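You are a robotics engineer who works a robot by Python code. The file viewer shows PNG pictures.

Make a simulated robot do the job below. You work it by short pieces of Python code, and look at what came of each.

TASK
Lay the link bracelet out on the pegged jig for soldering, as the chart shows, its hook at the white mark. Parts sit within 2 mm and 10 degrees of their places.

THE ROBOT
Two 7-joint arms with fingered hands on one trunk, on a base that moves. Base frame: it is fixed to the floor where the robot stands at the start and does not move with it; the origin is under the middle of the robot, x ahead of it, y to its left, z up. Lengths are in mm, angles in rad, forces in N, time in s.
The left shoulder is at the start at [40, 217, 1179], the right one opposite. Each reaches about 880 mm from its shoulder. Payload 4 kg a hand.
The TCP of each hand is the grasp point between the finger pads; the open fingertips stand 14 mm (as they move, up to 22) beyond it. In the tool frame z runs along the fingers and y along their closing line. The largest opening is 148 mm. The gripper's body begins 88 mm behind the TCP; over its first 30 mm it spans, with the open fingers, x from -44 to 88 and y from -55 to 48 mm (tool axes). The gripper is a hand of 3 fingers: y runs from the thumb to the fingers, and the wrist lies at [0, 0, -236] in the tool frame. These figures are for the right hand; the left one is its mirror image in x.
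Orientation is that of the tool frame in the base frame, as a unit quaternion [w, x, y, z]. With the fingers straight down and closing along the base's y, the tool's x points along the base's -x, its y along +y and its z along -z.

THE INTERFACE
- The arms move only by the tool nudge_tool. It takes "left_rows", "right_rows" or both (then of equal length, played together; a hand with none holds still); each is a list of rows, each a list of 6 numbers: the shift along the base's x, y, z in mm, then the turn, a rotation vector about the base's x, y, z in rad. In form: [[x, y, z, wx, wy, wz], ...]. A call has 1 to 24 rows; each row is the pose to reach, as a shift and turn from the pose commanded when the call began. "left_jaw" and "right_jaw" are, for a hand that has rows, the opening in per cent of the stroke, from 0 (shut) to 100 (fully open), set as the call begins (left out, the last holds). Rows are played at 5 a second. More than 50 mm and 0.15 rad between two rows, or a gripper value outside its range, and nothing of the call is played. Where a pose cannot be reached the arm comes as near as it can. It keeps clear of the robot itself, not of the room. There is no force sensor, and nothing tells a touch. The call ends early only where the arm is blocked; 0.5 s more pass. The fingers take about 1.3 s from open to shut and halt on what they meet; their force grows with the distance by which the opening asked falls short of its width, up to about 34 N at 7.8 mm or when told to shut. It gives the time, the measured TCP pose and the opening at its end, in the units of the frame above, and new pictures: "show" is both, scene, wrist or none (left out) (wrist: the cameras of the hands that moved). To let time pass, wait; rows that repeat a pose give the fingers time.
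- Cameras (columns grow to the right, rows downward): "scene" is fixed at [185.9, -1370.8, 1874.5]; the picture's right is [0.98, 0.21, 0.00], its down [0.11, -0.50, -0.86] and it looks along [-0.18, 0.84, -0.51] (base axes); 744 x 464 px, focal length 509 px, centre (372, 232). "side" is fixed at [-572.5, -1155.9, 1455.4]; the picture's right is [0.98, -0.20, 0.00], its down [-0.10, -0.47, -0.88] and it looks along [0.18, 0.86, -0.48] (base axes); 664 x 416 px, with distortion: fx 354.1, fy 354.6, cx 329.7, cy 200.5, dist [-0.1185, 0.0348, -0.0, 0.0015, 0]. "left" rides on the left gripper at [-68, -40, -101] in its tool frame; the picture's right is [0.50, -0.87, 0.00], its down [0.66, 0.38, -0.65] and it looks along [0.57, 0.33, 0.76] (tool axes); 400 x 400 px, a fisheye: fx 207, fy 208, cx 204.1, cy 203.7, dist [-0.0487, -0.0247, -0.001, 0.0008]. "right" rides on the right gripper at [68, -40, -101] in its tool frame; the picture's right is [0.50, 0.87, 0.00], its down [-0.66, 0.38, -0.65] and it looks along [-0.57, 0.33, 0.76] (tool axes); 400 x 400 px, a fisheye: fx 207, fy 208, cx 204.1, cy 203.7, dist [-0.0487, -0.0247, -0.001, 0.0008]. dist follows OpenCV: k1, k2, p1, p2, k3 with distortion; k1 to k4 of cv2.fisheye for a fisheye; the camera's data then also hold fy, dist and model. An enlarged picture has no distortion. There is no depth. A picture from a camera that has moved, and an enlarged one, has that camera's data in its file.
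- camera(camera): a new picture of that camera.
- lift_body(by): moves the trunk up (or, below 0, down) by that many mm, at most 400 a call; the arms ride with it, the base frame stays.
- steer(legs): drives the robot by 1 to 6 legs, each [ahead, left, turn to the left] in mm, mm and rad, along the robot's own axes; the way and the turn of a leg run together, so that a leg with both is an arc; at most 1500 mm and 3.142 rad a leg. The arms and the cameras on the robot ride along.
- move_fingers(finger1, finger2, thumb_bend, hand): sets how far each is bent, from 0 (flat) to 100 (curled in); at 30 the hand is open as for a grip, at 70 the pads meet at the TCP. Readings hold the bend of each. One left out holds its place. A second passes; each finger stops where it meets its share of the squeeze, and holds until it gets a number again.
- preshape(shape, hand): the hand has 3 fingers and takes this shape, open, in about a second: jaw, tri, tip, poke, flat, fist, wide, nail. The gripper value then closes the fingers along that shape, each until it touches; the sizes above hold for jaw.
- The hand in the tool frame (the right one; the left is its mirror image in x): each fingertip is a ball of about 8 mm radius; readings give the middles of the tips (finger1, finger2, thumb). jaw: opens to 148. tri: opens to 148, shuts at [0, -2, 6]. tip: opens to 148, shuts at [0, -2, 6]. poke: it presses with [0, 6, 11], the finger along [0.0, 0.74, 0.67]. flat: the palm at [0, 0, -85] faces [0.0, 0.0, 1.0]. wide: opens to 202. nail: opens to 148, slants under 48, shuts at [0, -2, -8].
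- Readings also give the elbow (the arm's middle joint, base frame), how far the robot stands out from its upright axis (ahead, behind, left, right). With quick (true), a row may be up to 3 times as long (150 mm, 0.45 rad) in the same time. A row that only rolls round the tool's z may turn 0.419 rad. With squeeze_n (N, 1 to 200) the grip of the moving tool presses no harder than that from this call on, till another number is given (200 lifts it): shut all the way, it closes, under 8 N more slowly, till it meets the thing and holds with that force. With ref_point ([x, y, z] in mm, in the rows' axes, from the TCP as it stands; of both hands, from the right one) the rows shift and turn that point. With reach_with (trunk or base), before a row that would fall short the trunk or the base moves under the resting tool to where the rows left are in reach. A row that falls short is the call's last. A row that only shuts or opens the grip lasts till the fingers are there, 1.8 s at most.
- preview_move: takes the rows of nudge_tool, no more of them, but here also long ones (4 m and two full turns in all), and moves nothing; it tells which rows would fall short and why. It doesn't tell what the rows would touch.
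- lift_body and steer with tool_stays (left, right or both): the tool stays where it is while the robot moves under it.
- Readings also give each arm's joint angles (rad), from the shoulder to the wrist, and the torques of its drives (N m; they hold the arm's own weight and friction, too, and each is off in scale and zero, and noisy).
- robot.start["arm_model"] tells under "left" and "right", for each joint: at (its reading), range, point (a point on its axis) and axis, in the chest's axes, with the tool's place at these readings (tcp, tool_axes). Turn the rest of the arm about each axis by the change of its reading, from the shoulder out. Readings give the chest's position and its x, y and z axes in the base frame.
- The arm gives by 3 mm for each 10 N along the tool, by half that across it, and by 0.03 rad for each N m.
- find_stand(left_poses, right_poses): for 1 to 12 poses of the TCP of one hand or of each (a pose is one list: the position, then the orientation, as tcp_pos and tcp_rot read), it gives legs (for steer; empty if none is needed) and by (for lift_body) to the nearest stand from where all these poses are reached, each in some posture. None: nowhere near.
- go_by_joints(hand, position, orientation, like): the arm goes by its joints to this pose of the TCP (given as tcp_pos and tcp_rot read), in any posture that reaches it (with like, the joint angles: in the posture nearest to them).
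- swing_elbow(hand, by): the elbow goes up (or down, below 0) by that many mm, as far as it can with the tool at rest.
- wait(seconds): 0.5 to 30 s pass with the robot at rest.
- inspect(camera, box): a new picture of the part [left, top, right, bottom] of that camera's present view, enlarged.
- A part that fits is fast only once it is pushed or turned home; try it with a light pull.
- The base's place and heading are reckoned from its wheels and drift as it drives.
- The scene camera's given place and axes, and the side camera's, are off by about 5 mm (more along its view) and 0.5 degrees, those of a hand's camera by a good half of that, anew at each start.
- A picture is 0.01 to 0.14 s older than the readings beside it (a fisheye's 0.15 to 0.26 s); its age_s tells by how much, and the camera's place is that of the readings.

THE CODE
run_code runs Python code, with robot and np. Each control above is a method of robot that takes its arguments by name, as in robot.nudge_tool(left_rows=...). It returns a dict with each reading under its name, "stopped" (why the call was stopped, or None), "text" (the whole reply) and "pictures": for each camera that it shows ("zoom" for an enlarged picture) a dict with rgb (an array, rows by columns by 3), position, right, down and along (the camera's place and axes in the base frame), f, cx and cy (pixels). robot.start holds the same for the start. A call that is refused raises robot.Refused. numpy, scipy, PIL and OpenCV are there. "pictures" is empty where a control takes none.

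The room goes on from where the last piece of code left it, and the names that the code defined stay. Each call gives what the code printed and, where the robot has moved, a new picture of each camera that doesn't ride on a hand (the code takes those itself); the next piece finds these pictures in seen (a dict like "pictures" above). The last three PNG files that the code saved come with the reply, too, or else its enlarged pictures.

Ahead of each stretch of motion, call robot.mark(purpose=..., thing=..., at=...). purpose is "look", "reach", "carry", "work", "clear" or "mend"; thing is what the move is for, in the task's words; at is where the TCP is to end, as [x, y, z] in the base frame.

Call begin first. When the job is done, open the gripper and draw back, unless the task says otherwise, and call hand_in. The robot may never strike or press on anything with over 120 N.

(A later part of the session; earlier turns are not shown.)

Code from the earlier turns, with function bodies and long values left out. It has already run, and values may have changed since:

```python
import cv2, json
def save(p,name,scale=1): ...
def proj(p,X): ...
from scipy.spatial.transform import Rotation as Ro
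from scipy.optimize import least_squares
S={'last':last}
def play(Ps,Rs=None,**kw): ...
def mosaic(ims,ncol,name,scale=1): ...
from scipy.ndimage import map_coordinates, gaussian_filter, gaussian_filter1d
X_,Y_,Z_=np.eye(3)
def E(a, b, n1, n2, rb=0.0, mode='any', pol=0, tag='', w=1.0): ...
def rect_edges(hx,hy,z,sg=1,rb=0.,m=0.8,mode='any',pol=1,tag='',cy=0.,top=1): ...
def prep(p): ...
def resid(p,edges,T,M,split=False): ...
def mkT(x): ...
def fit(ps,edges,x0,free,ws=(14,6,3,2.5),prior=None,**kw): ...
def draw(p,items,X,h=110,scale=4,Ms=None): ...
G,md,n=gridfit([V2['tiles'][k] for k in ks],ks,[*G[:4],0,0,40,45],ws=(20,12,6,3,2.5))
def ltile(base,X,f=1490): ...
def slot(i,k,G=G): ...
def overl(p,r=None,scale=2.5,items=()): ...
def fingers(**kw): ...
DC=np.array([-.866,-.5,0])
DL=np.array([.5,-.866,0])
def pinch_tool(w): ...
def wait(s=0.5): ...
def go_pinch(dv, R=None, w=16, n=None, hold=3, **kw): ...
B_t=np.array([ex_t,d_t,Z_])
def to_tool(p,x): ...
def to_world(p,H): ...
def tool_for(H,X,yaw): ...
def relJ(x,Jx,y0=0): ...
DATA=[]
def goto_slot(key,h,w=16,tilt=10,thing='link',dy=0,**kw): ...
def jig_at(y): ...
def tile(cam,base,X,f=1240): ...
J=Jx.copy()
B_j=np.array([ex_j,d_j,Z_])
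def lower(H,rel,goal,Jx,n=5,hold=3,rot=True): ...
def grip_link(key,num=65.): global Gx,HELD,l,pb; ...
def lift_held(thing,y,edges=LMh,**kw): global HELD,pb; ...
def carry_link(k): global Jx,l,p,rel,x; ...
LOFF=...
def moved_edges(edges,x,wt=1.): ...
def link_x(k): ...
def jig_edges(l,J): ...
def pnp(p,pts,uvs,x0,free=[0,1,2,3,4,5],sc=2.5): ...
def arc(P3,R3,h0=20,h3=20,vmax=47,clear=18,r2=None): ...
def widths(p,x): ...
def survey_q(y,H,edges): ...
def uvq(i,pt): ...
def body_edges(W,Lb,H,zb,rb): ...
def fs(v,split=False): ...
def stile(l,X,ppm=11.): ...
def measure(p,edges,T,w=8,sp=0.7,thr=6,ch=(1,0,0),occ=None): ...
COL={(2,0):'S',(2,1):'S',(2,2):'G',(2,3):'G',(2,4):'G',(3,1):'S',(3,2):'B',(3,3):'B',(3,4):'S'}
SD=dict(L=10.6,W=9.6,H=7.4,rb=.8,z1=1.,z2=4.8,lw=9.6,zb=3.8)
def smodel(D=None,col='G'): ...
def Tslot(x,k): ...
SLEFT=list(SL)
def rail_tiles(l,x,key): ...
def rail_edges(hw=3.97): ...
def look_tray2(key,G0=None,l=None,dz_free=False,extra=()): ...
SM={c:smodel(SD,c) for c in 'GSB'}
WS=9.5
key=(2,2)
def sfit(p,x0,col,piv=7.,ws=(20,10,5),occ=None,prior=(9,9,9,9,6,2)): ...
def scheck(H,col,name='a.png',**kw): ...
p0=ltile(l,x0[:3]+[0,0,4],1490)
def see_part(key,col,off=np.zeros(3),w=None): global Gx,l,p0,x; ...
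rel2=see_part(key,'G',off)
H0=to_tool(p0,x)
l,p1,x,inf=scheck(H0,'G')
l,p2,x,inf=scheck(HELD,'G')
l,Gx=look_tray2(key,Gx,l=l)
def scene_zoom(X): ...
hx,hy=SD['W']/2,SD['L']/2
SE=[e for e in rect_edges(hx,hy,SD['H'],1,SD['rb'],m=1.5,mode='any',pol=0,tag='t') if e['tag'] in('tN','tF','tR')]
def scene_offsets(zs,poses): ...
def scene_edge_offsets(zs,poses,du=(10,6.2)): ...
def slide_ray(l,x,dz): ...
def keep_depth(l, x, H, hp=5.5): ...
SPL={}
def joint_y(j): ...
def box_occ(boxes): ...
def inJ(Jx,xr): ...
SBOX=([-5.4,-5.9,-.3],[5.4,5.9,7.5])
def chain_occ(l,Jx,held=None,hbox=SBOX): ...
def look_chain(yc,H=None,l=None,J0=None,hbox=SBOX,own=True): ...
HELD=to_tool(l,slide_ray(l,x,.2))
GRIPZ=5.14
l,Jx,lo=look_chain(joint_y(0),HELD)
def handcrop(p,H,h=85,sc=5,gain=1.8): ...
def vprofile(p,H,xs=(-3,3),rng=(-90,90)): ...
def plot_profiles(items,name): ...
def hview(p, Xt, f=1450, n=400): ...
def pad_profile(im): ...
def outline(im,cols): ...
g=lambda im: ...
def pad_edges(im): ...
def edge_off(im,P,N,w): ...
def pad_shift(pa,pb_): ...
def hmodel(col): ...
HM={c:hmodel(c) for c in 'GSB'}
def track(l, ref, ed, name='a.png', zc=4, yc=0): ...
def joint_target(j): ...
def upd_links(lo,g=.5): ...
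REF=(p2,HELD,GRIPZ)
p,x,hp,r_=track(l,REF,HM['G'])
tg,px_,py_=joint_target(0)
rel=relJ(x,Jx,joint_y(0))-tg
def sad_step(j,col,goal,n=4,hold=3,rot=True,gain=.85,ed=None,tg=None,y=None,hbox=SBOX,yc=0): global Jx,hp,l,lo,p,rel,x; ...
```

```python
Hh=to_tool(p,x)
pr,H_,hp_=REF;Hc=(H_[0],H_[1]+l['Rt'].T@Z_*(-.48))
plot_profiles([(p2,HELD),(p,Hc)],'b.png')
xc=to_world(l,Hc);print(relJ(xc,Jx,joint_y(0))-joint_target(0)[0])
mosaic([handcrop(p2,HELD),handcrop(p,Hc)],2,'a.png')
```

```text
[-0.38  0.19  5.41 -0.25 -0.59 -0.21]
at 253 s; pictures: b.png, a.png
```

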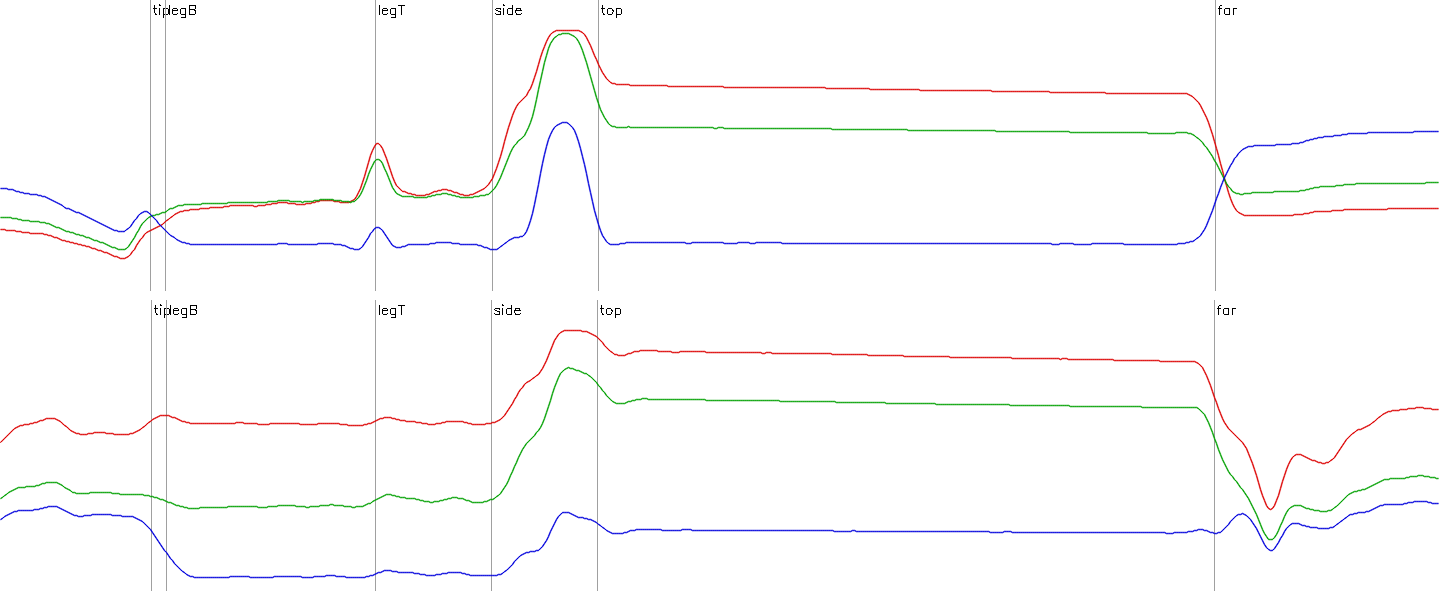

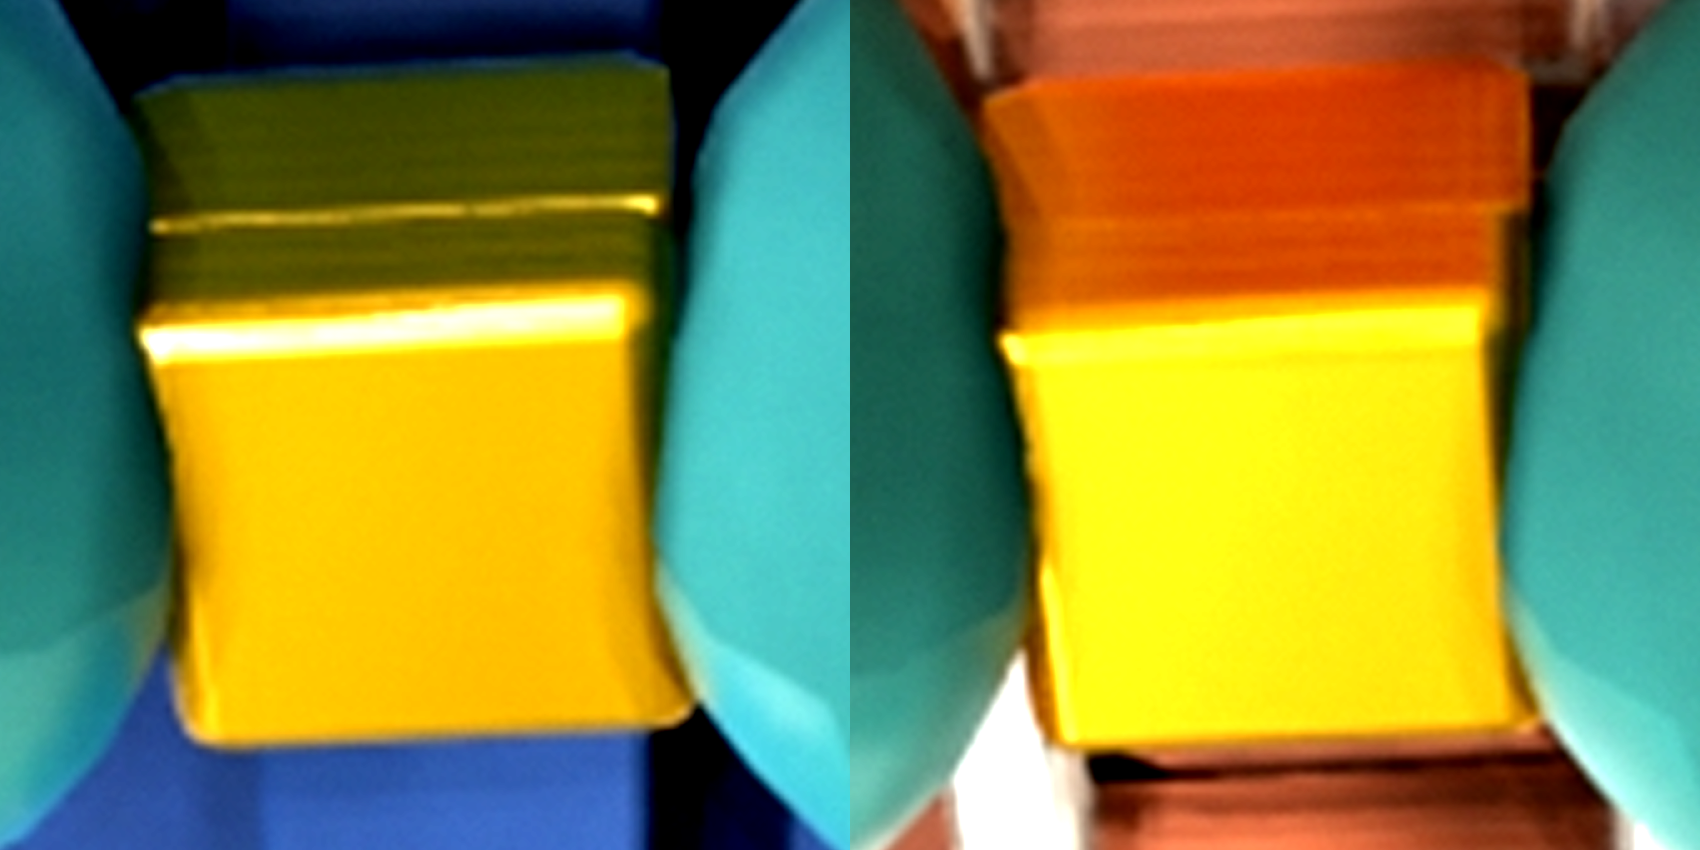

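```python
def track(l,ref,ed,name='a.png',zc=4,yc=0,tight=False):
    pr,H,hp=ref;x0=to_world(l,H);p=ltile(l,x0[:3]+mkT(x0)[0]@np.array([0,yc,zc]),1490);ps=pad_shift(pr,p);d=ps.mean(0)
    C=l['tcp']+l['Rt']@pinch_tool(WS);Jm=np.c_[[(proj(p,C+l['Rt']@a*.1)-proj(p,C))[0]*10*1450/p['f'] for a in(DL,DC)]].T;ab=np.linalg.solve(Jm,d)
    R0_,t0_=mkT(x0);t0_=t0_+l['Rt']@(DL*ab[0]+DC*ab[1]);piv=t0_+R0_@np.array([0,yc,hp])
    def T(v):
        R=R0_@Ro.from_euler('ZXY',v[2:5],degrees=True).as_matrix();return R,piv+R0_[:,0]*v[0]+Z_*v[1]-R@np.array([0,yc,hp])
    v=np.zeros(5)
    for w,pr_ in(((7,[.1,1,1,.5,.3]),(4,[.08,1,2,3,.4]),(2.5,[.08,1,2,3,.4])) if not tight else ((2.5,[.03,.15,.15,.15,.1]),)*2):
        M=measure(p,ed,T(v),w,thr=3);s=least_squares(lambda u:np.r_[resid(p,ed,T(u),M),u/pr_*(1 if not tight else .7)],v,loss='soft_l1' if w>5 or tight else 'cauchy',f_scale=.6);v=s.x
    R,t=T(v);x=np.r_[t,Ro.from_matrix(R).as_euler('ZXY',degrees=True)]
    r_={ed[i]['tag']:(round(float(np.median(r)/ed[i]['w']),1),len(r)) for i,r in resid(p,ed,(R,t),M,True).items()}
    print('pads',np.round(ps,1).tolist(),'in hand dx dz yaw pitch roll',v,'pinch height %.2f'%(hp-v[1]),r_)
    if name: save({'rgb':overl(p,items=[(ed,(R,t),(255,0,255))])},name)
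    return p,x,hp-v[1],r_
def sad_step(j,col,goal,n=4,hold=3,rot=True,gain=.85,ed=None,tg=None,y=None,hbox=SBOX,yc=0):
    global l,Jx,p,x,rel,hp,lo,r_
    tg=joint_target(j)[0] if tg is None else tg;y=joint_y(j) if y is None else y
    g=np.array(goal,float);g[:2]=rel[:2]+(g[:2]-rel[:2])*gain;H=to_tool(p,x);r0_=rel.copy()
    lower(H,rel,g,Jx,n=n,hold=hold,rot=rot)
    l,Jx,lo=look_chain(y,H,J0=Jx,hbox=hbox);p,x,hp,r_=track(l,REF,ed or HM[col],yc=yc,tight=True);rel=relJ(x,Jx,y)-tg
    print('REL',rel,'arm err',rel[:3]-g,'touch at %.2f'%(10.55-hp));DATA.append(dict(y=y,cmd=g-r0_[:3],rot=-r0_[3:]*rot,err=rel[:3]-g,rerr=rel[3:]))
REF=(p,(HELD[0],HELD[1]+l['Rt'].T@Z_*(-.35)),GRIPZ+.35)
p,x,hp,r_=track(l,REF,HM['G'],tight=True);rel=relJ(x,Jx,joint_y(0))-joint_target(0)[0];print(rel)
sad_step(0,'G',[0,-.35,5.3],n=2,rot=False,gain=.8)
```

```text
pads [[1.2, -0.0], [-0.3, -0.1]] in hand dx dz yaw pitch roll [ 0.    0.13  0.13 -0.07  0.04] pinch height 5.36 {'tF': (-1.8, 10), 'tip': (-0.6, 12), 'band': (0.5, 12)}
[-0.34  0.18  5.67 -0.12 -0.66 -0.17]
t 254.5 stopped None tcp [517.8 652.1 845.6] err [-2.56 -0.63  1.31] rot err deg [ 0.09  0.12 -0.05]
L0 [-0.2  -0.57  0.59] n76  L2 [-0.36 -0.17 -0.1 ] n126  L3 [-0.41  0.2   0.17] n134
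chain [514.28 668.57 827.95  11.75  -0.3   -0.09] 611 0.24
pads [[0.4, 1.1], [-0.6, 0.1]] in hand dx dz yaw pitch roll [-0.01  0.12  0.14 -0.08  0.04] pinch height 5.37 {'tF': (-1.8, 10), 'legVL': (1.0, 1), 'tip': (-0.6, 12), 'band': (0.5, 12)}
REL [ 0.01 -0.38  4.99 -0.09 -0.76 -0.14] arm err [ 0.08 -0.14 -0.31] touch at 5.18
at 255 s; pictures: scene, side, a.png
```

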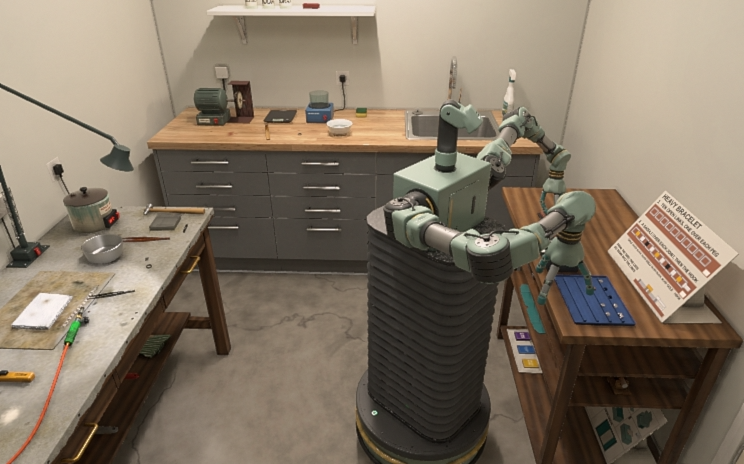

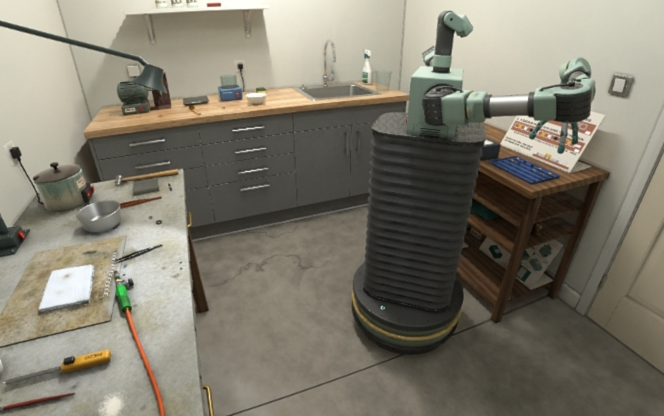

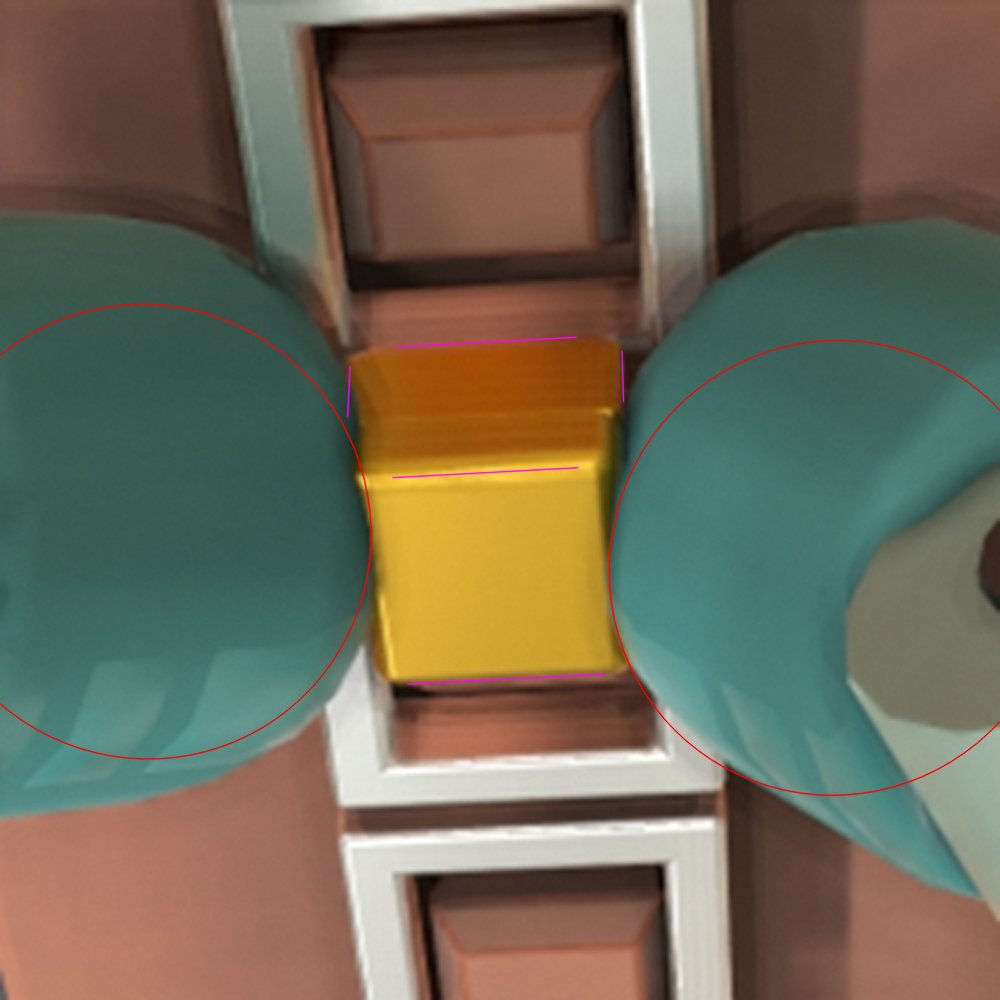

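```python
def seated_model(col):
    hx,hy,H=SD['W']/2,SD['L']/2,SD['H'];o=[dict(e) for e in SM[col] if e['tag'] in('tF','tL','tR')]
    if col!='B': e=E([-3.2,hy-.28,H-.11],[3.2,hy-.28,H-.11],Z_,Y_,0.,'any',2,'band');e['sp']=.5;e['thr']=2;o.append(e)
    return o
def release(j,col,thing):
    global l,Jx,lo,p
    robot.mark(purpose='clear',thing=thing,at=[float(v) for v in l['tcp']+[0,0,15]])
    fingers(finger1=64.4,thumb_bend=64.4);SPL[j]=col
    return see_seated(j,col)
def see_seated(j,col):
    global l,Jx,lo,p
    l,Jx,lo=look_chain(joint_y(j),None,J0=Jx);tg=joint_target(j)[0];x0=inJ(Jx,tg+[0,joint_y(j),.3,0,0,0]);p=ltile(l,x0[:3]+[0,0,5],1490);ed=seated_model(col)
    xs,inf=fit(p,ed,x0,[0,1,3],ws=(9,4,2.5),thr=3);print('seated',relJ(xs,Jx,joint_y(j))-tg,inf['n'],round(inf['med'],2),{ed[i]['tag']:(round(float(np.median(r)),1),len(r)) for i,r in resid(p,ed,mkT(xs),inf['M'][0],True).items()})
    save({'rgb':overl(p,items=[(ed,mkT(x0),(255,0,255))])},'a.png');return xs
xs=release(0,'G','first saddle (gold)')
```

```text
t 255.9 None bend [65.0, 42.0, 65.0] tips [[-14.8, 8.7, 5.7], [-0.3, -17.4, 5.7]] dist 29.86
L0 [-0.11 -0.36  0.55] n80  L1 [-0.22 -0.66 -0.1 ] n54  L2 [-0.36 -0.16 -0.04] n134  L3 [-0.36  0.16  0.17] n134
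chain [514.22 668.55 828.1   11.75  -0.32  -0.06] 657 0.28
seated [ 0.44 -0.35  0.3  -1.02 -0.    0.01] 33 0.29 {'tL': (-0.0, 11), 'tF': (-1.0, 10), 'band': (-0.3, 12)}
at 256 s; pictures: scene, side, a.png
```

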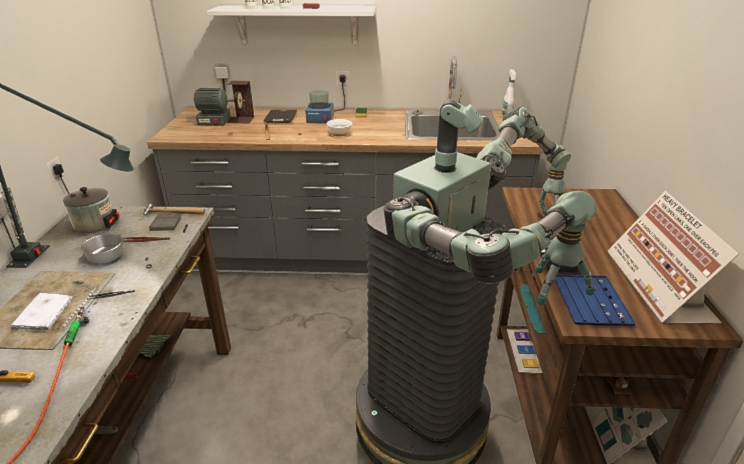

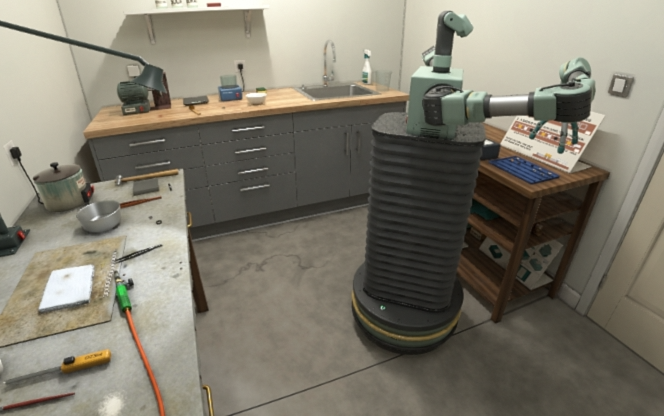

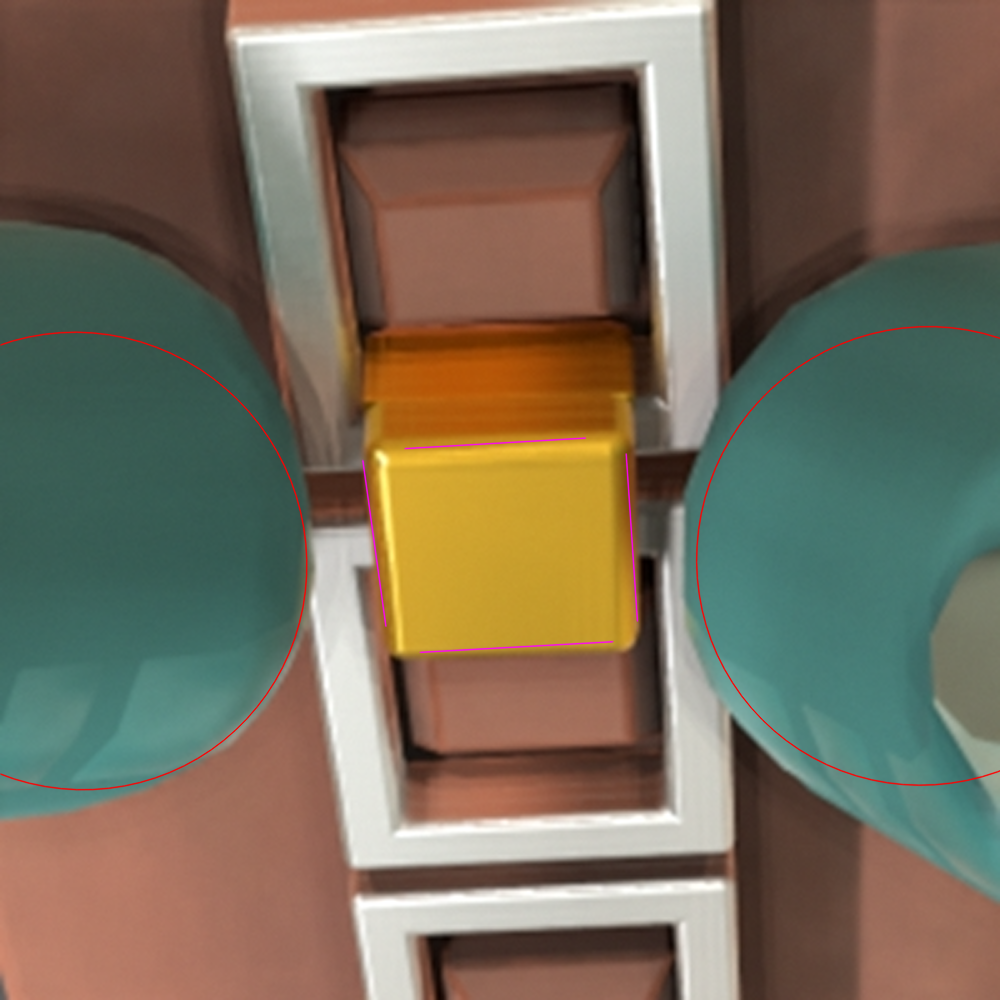

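```python
LOFF[0]=(-.2,-.42,.4);LOFF[1]=(-.28,-.67,.3)
ORD=['first','second','third','fourth','fifth','sixth','seventh','eighth','ninth'];CN={'G':'gold','S':'silver','B':'black'}
PLAN=[(2,2),(2,0),(3,2),(2,1),(2,3),(3,1),(3,3),(3,4),(2,4)];print([COL[k] for k in PLAN])
def sname(j): return '%s saddle (%s)'%(ORD[j],CN[COL[PLAN[j]]])
def approach_saddle(j):
    global Gx,key,rel2
    key=PLAN[j];col=COL[key]
    r=goto_slot(key,16,w=WS,thing=sname(j),squeeze_n=3);Gx=G.copy()
    rel=see_part(key,col);assert np.abs(rel[:2]).max()<3.5 and 12<rel[2]<20
    S['toff']=S['toff']-.5*(rel-[0,0,16])@B_t
    cmd=(np.array([0,0,5.25])-rel)*[.8,.8,1];go_pinch(cmd@B_t,w=WS,n=4,hold=3)
    rel2=see_part(key,col);print('move err',rel2-rel-cmd)
    save({'rgb':overl(p0,items=[(SM[col],mkT(x),(255,0,255))])},'a.png')
approach_saddle(1)
```

```text
['G', 'S', 'B', 'S', 'G', 'S', 'B', 'S', 'G']
arc len 691 rows 19 step 45 up 100 110 part clear 23 top 918
t 260.7 stopped None tcp [651.1  23.6 836.4] err [-1.03 -0.37  2.76] rot err deg [ 0.03  0.22 -0.21]
tray [570.08  16.64 811.5   10.28  -0.16  -0.1 ] dz 0.00 0.27 406
part off [-0.02 -0.02  0.  ] -0.07252397221236961 71 0.13 pinch rel [ 0.01 -0.3  17.53]
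t 262.2 stopped None tcp [650.2  22.3 823.2] err [-1.88 -1.91  1.84] rot err deg [-0.01  0.13 -0.05]
tray [569.84  16.78 811.32  10.29  -0.08  -0.23] dz 0.00 0.29 411
part off [-0.01 -0.01  0.  ] -0.013418736767510708 71 0.11 pinch rel [ 0.05 -0.61  3.68]
move err [ 0.04 -0.55 -1.57]
at 262 s; pictures: scene, side, a.png
```

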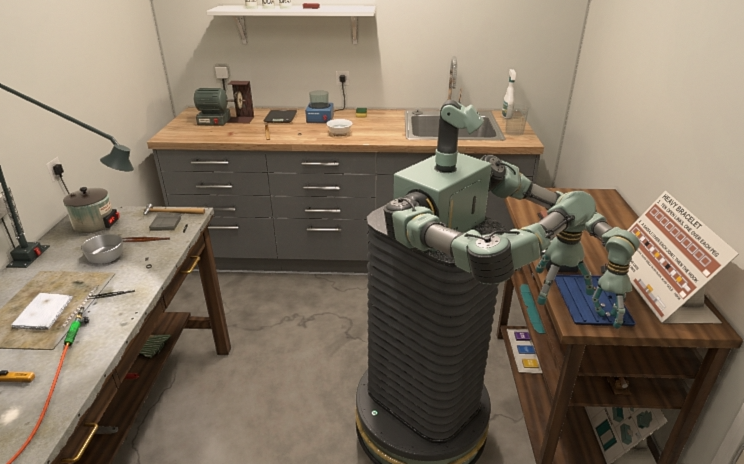

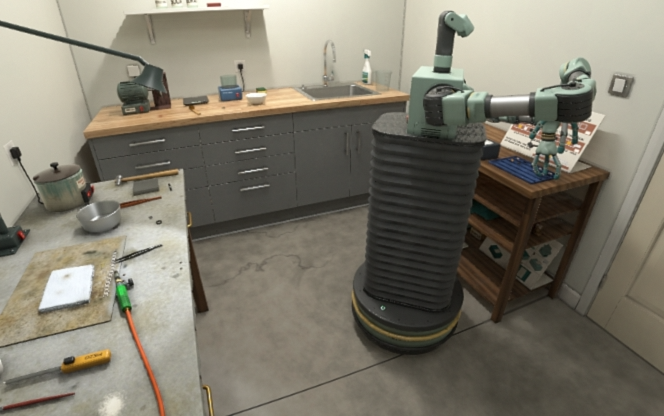

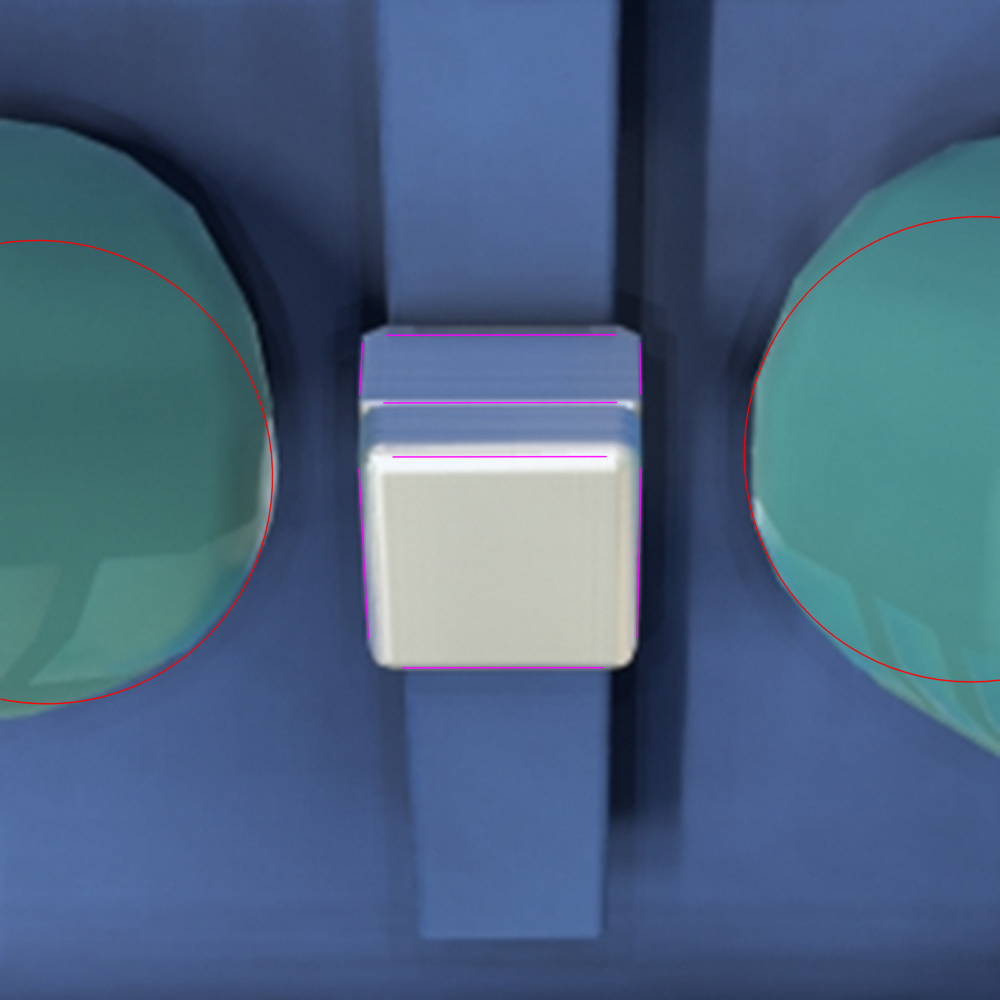

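```python
def adjust_grip(j,z=5.8):
    global rel2
    cmd=(np.array([0,0,z])-rel2)*[.6,.6,.85];go_pinch(cmd@B_t,w=WS,n=2,hold=3);rel2=see_part(PLAN[j],COL[PLAN[j]])
def grip_ok(): return 4.7<rel2[2]<6.6 and abs(rel2[0])<1.2 and abs(rel2[1])<1.3
def grip_saddle(j):
    global HELD,REF,l,p1,p2,x,H0
    col=COL[PLAN[j]];assert grip_ok();H0=to_tool(p0,x);hp0=rel2[2]
    fingers(finger1=67.2,thumb_bend=67.2);wait(1.0)
    l,p1,x,inf=scheck(H0,col);assert inf['n']>=28 and inf['med']<.6;SLEFT.remove(PLAN[j])
    H1=to_tool(p1,x);d=(H1[1]-H0[1]);assert np.abs(d).max()<2.2
    robot.mark(purpose='carry',thing=sname(j)+' to its joint',at=jig_at(joint_y(j)))
    P=S['P'].copy();play([P+Z_*h for h in(1,2.4,3.6,3.6,3.6,3.6)])
    l,p2,x,inf=scheck(H1,col,name='b.png');x=keep_depth(l,x,H0);HELD=to_tool(l,x)
    hp=(l['tcp']+l['Rt']@pinch_tool(WS)-x[:3])[2]+.15;REF=(p2,HELD,hp);print('pinch height',hp0,hp,'pads',np.round(pad_shift(p1,p2),1).tolist(),'tilt',x[3:]-Gx[3:6])
    assert inf['n']>=28 and inf['med']<.6 and np.abs(x[4:]).max()<5
adjust_grip(1)
if grip_ok(): grip_saddle(1)
```

```text
t 263.3 stopped None tcp [649.6  23.  823.4] err [-2.39 -1.56  0.24] rot err deg [ 0.03  0.24 -0.06]
tray [569.2   15.54 811.92  10.19  -0.03  -0.21] dz 0.00 0.29 413
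part off [ 0.04 -0.08  0.  ] 0.09961040722876824 71 0.15 pinch rel [-0.93  0.37  5.04]
t 264.6 None bend [66.0, 42.0, 67.0] tips [[-12.8, 6.8, 6.2], [-0.3, -13.7, 6.1]] dist 24.01
t 265.7 bend [67.0, 42.0, 66.0] tips [[-12.1, 7.2, 6.5], [-0.3, -13.7, 6.1]] dist 24.0 [649.6, 22.9, 823.3]
held moved: tips [-0.44 -1.66  0.  ] top [-0.39 -1.66  0.  ] [10.16  0.02  0.39] 38 0.2 {'tL': (0.0, 3), 'tF': (0.2, 10), 'legB': (0.4, 10), 'legT': (0.1, 10)}
t 267.0 stopped None tcp [649.   22.8 827. ] err [-2.99 -1.76  0.24] rot err deg [ 0.03  0.22 -0.21]
held moved: tips [0.17 0.95 0.  ] top [0.08 0.98 0.  ] [-12.61  -0.04  -0.82] 41 0.16 {'tL': (-0.2, 1), 'tF': (0.0, 10), 'legB': (0.1, 11), 'legT': (0.0, 11), 'legVL': (0.0, 2), 'legVR': (-2.4, 1)}
pinch height 5.04093518343393 5.083720783648369 pads [[-2.7, -4.3], [-2.7, 4.7]] tilt [-2.3  -0.07 -0.41]
at 267 s; pictures: scene, side, a.png, b.png
```

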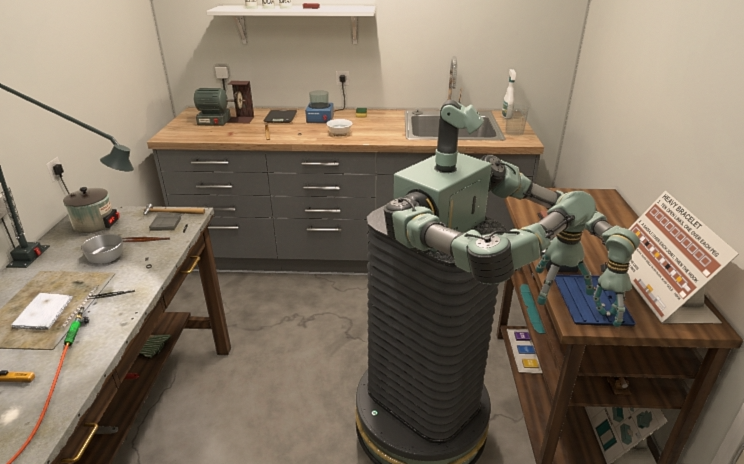

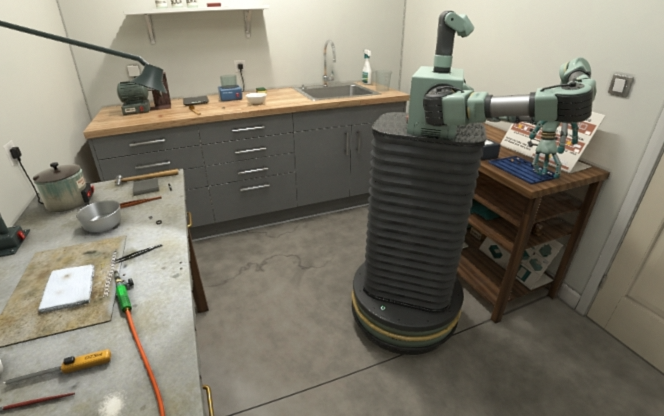

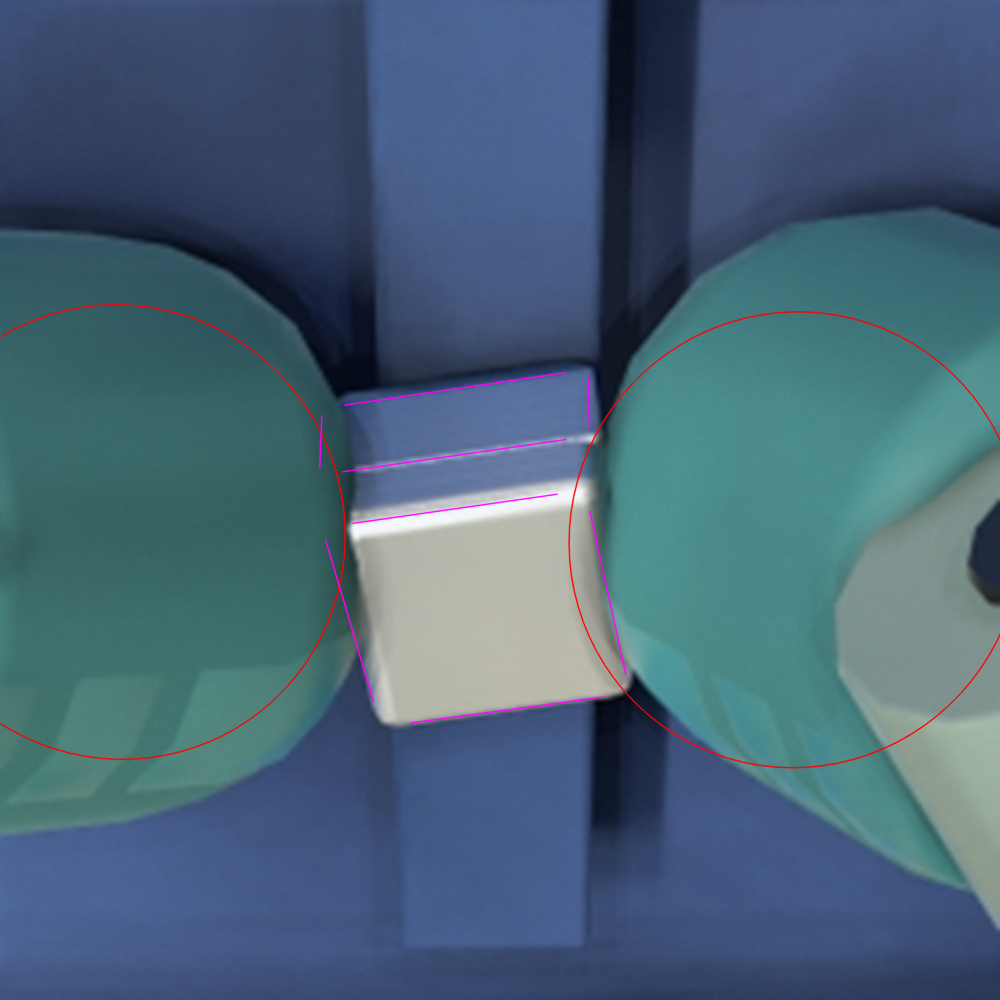

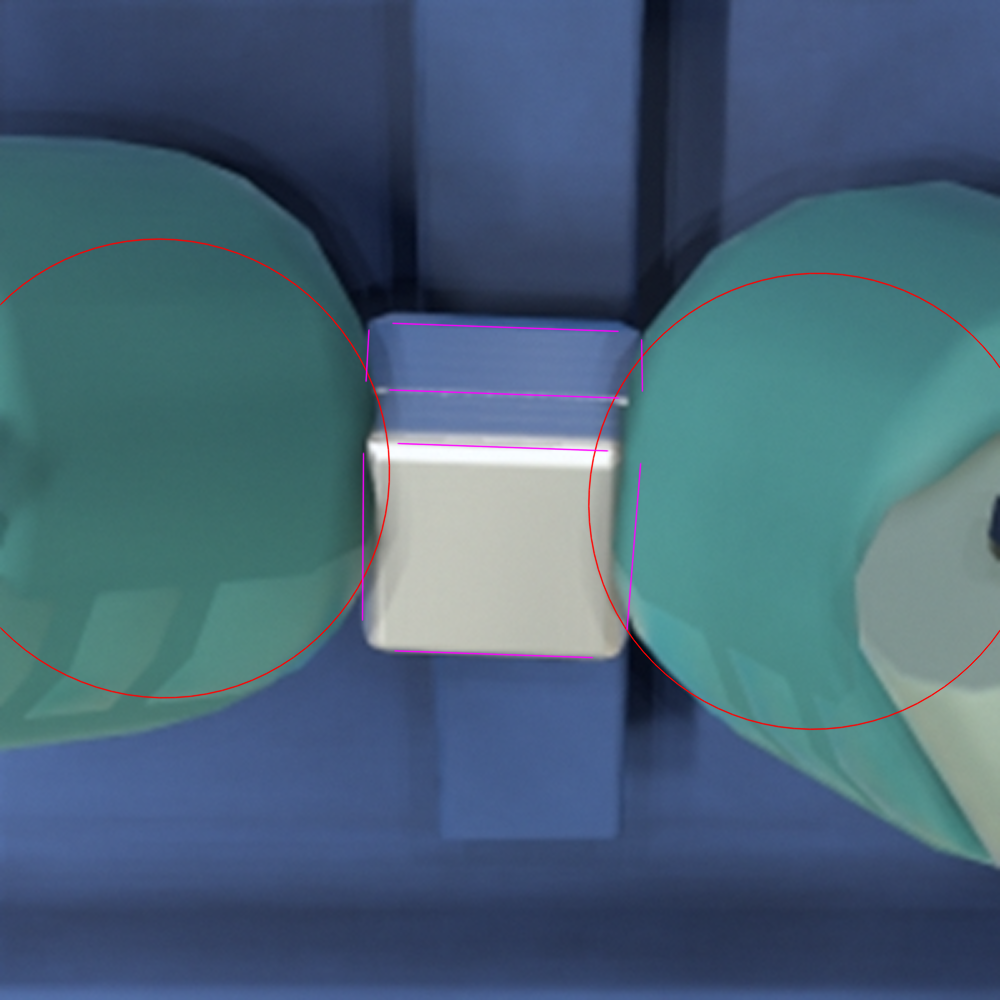

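```python
l,Gx=look_tray2(key,Gx,l=l);print('part rel',(x[:3]-slot(*key,Gx))@B_t.T)
r0=robot.camera(camera='right')['pictures']['right'];q=tile('right',r0,slot(*key,Gx)+B_t[0]*18+B_t[1]*18+[0,0,5],1490)
save(q,'a.png',2.5);print((q['position']-x[:3])@B_t.T)
zs=scene_zoom(slot(*key,Gx)+[8,20,4]);save(zs,'b.png',1.5)
```

```text
tray [569.91  15.31 810.72  10.16   0.18  -0.25] dz 0.00 0.23 355
part rel [-0.91 -0.99  4.11]
[-331.4  -173.58  347.43]
at 267 s; pictures: a.png, b.png
```

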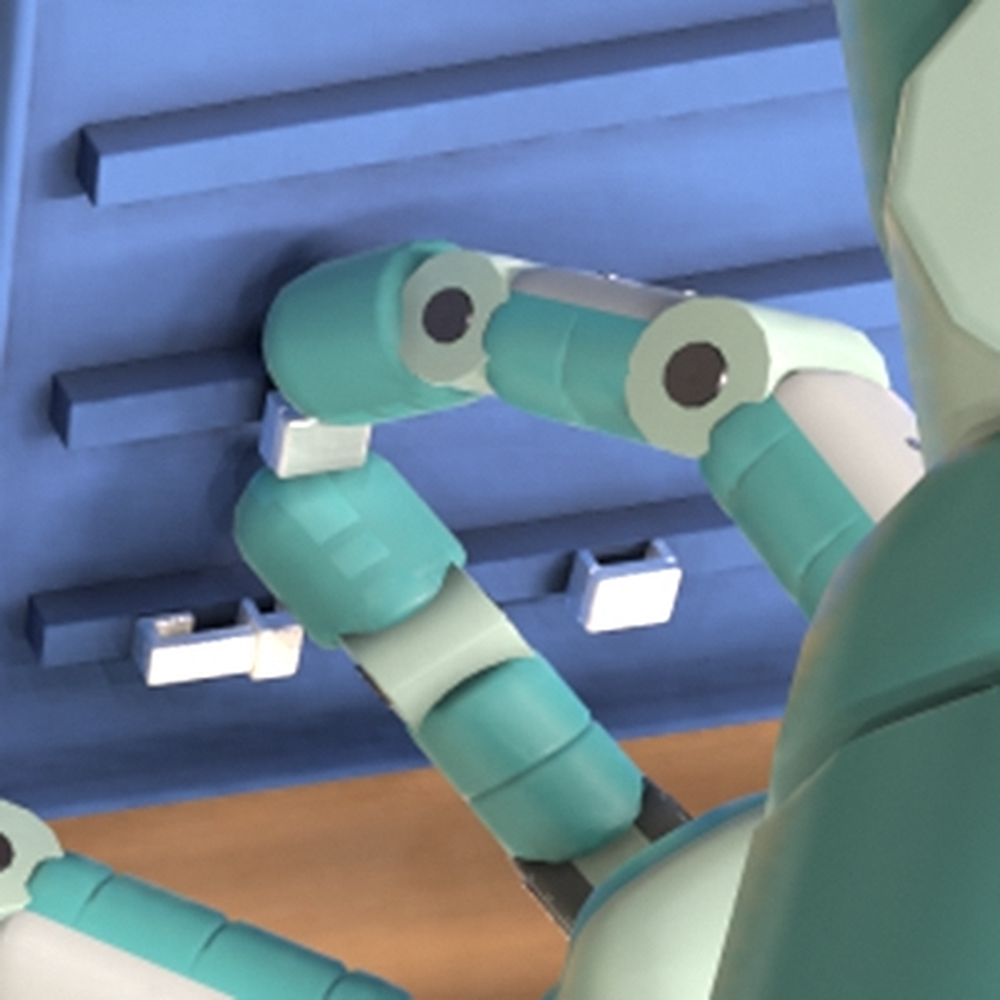

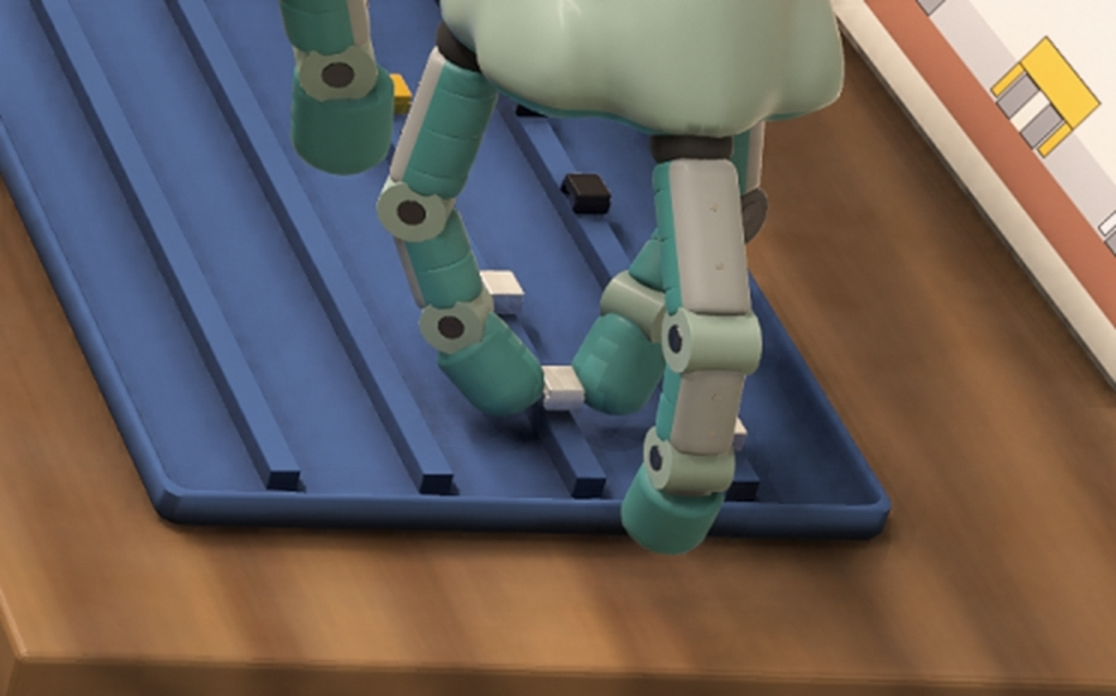

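```python
GREF=np.array([569.95,17.34,811.34,10.25,-.05,-.11,40,45])
def toG(x,Gx):
    R,t=mkT(Gx[:6]);R2,t2=mkT(GREF[:6]);Rx,tx=mkT(x);return np.r_[t2+R2@R.T@(tx-t),Ro.from_matrix(R2@R.T@Rx).as_euler('ZXY',degrees=True)]
def scene_up(xg,col,show=None):
    # how far up in the scene picture the saddle's top is seen from where the pose puts it (px at f 4075)
    zs=scene_zoom(xg[:3]+[0,0,4]);k=zs['f']/4074.6;z2=dict(zs);z2['cx']=zs['cx']+11*k;z2['cy']=zs['cy']+6.2*k;prep(z2);z2['teal'][:]=False
    ed=[dict(e,sp=.4,pol=0 if col=='B' else 1) for e in SE if e['tag']!='tR'];xg=xg.copy();T=mkT(xg);up=0
    for w in(6,3):
        M=measure(z2,ed,T,w,thr=2);r={ed[i]['tag']:float(np.median(v)) for i,v in resid(z2,ed,T,M,True).items()}
        if len(r)<2: break
        u=(r['tN']-r['tF'])/2;z2['cy']-=u;up+=u
    if show: save({'rgb':draw(z2,[(ed,T,(255,0,0))],xg[:3]+[0,0,4],30,10)},show)
    return up/k,{a:round(b,2) for a,b in r.items()}
for k in[(2,1),(3,2),(3,4),(2,4)]: print(k,scene_up(np.r_[slot(*k,GREF),GREF[3:6]],COL[k]))
u,r__=scene_up(toG(x,Gx),'S','a.png');print('held',u,r__)
z2=dict(q);ed=[dict(e,sp=.4,pol=0) for e in rect_edges(hx,hy,SD['H'],1,SD['rb'],m=1.5,mode='any',pol=0,tag='t')]
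xr,inf=fit(q,[dict(e,pol=1) for e in ed],np.r_[slot(3,1,Gx),Gx[3:6]],[0,1],ws=(20,10,4,2.5));d=proj(q,xr[:3])[0]-proj(q,slot(3,1,Gx))[0];print('right cam offset',d,inf['n'],inf['med'])
z2['cx']=q['cx']+d[0];z2['cy']=q['cy']+d[1];z2.pop('g',None);prep(z2);z2['teal'][:]=False
mosaic([draw(z2,[(ed,mkT(v),(255,0,0))],v[:3]+[0,0,4],36,7) for v in(np.r_[slot(3,1,Gx),Gx[3:6]],x,slide_ray(l,x,-1))],3,'b.png')
```

```text
(2, 1) (0.14908526039726222, {'tF': 0.08, 'tN': 0.08})
(3, 2) (-0.4289730158634467, {'tF': -0.24, 'tN': -0.23})
(3, 4) (0.0, {})
(2, 4) (0.0, {})
held 0.7760281514123056 {'tF': 0.12, 'tN': 0.12}
right cam offset [-8.57  1.89] 68 0.695481876477245
at 267 s; pictures: a.png, b.png
```

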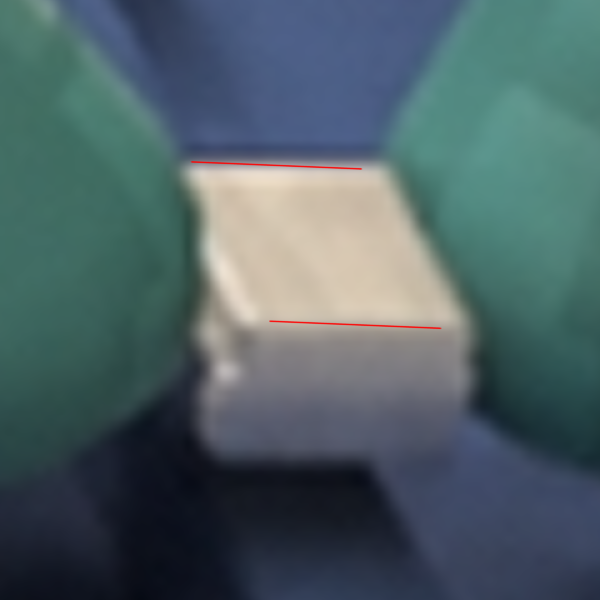

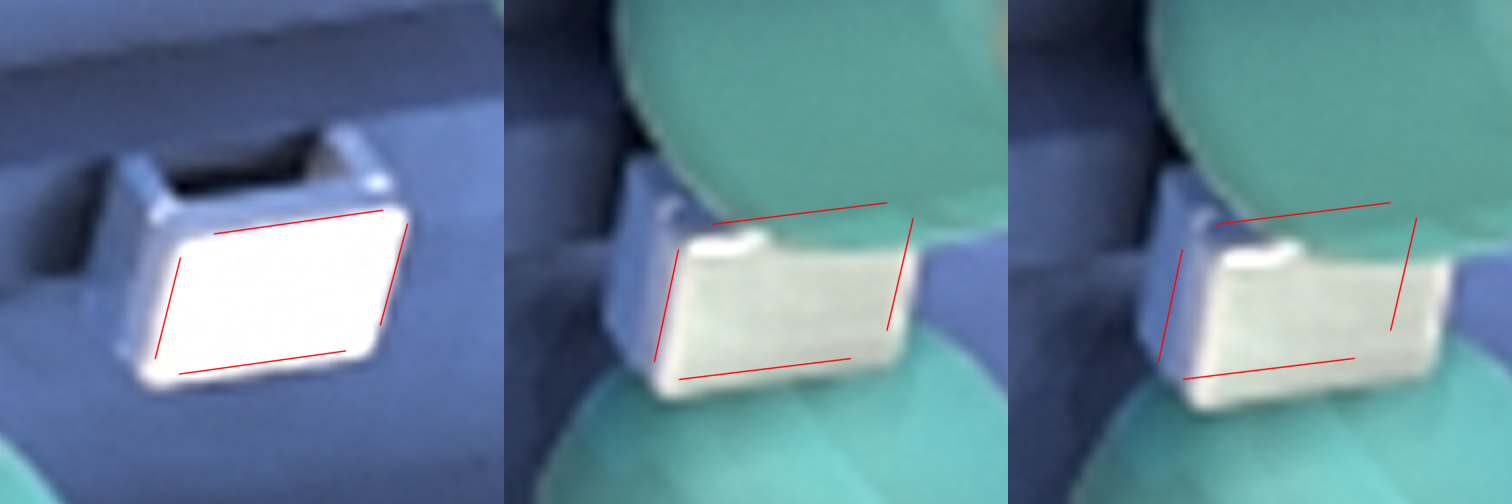

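```python
def fix_depth(j,ref_up=None):
    global l,Gx,HELD,REF
    key=PLAN[j];l,Gx=look_tray2(key,Gx,l=l);u,r__=scene_up(toG(x,Gx),COL[key],'c.png');base=.1-.15*key[1] if ref_up is None else ref_up
    d=(u-base)/3.15 if len(r__)==2 and abs(u-base)<4 else .2;print('scene',u,r__,'depth fix',d)
    d=.2+(d-.2)*.7;HELD=to_tool(l,slide_ray(l,x,d));REF=(p2,HELD,REF[2]-d)
def carry_saddle(j):
    global l,Jx,lo,p,x,hp,rel,REF,r_
    col=COL[PLAN[j]];tg=joint_target(j)[0]
    R,t=mkT(np.r_[J[:4],0,0]);Pt,Rt_=tool_for(HELD,t+R@np.array([tg[0],joint_y(j)+tg[1],17]),J[3]+tg[3])
    Ps,Rs=arc(Pt+S['joff'],Rt_,h0=70,h3=70);play(Ps+Ps[-1:]*4,Rs+Rs[-1:]*4)
    l,Jx,lo=look_chain(joint_y(j),HELD);upd_links(lo)
    p,x,hp,r_=track(l,REF,HM[col]);tg=joint_target(j);rel=relJ(x,Jx,joint_y(j))-tg[0];print('REL',rel,'target',tg)
    S['joff']=S['joff']-0.4*(rel[:3]-[0,0,17])@B_j;S['ref0']=REF;REF=(p,to_tool(p,x),hp)
    plot_profiles([(p2,HELD),(p,REF[1])],'b.png')
fix_depth(1,.05);carry_saddle(1)
```

```text
tray [569.88  15.34 810.61  10.15   0.26  -0.29] dz 0.00 0.25 347
scene 0.6848228297945645 {'tF': 0.13, 'tN': 0.14} depth fix 0.20153105707763952
arc len 668 rows 18 step 47 up 130 70 part clear 22 top 917
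t 271.5 stopped None tcp [521.8 631.3 856.2] err [-3.35 -1.92 -0.21] rot err deg [ 0.17  0.33 -0.16]
L0 [-0.12 -0.43  0.37] n87  L1 [-0.52 -0.51 -0.16] n84  L3 [-0.28  0.27 -0.29] n58  L4 [ 0.31  0.38 -0.06] n117
chain [514.48 669.91 828.91  11.82  -0.01   0.42] 586 0.16
pads [[0.5, -0.7], [-0.5, 0.2]] in hand dx dz yaw pitch roll [-0.   -0.29  0.19  0.83  0.01] pinch height 5.18 {'tF': (0.6, 10), 'tip': (0.4, 12), 'band': (-0.0, 12)}
REL [-1.14 -0.26 16.25 -0.19  1.04 -0.12] target (array([-0.31, -0.39,  0.  ,  0.3 ,  0.  ,  0.  ]), np.float64(0.5167650442039308), np.float64(0.6946688976092938))
at 272 s; pictures: scene, side, c.png, a.png, b.png
```

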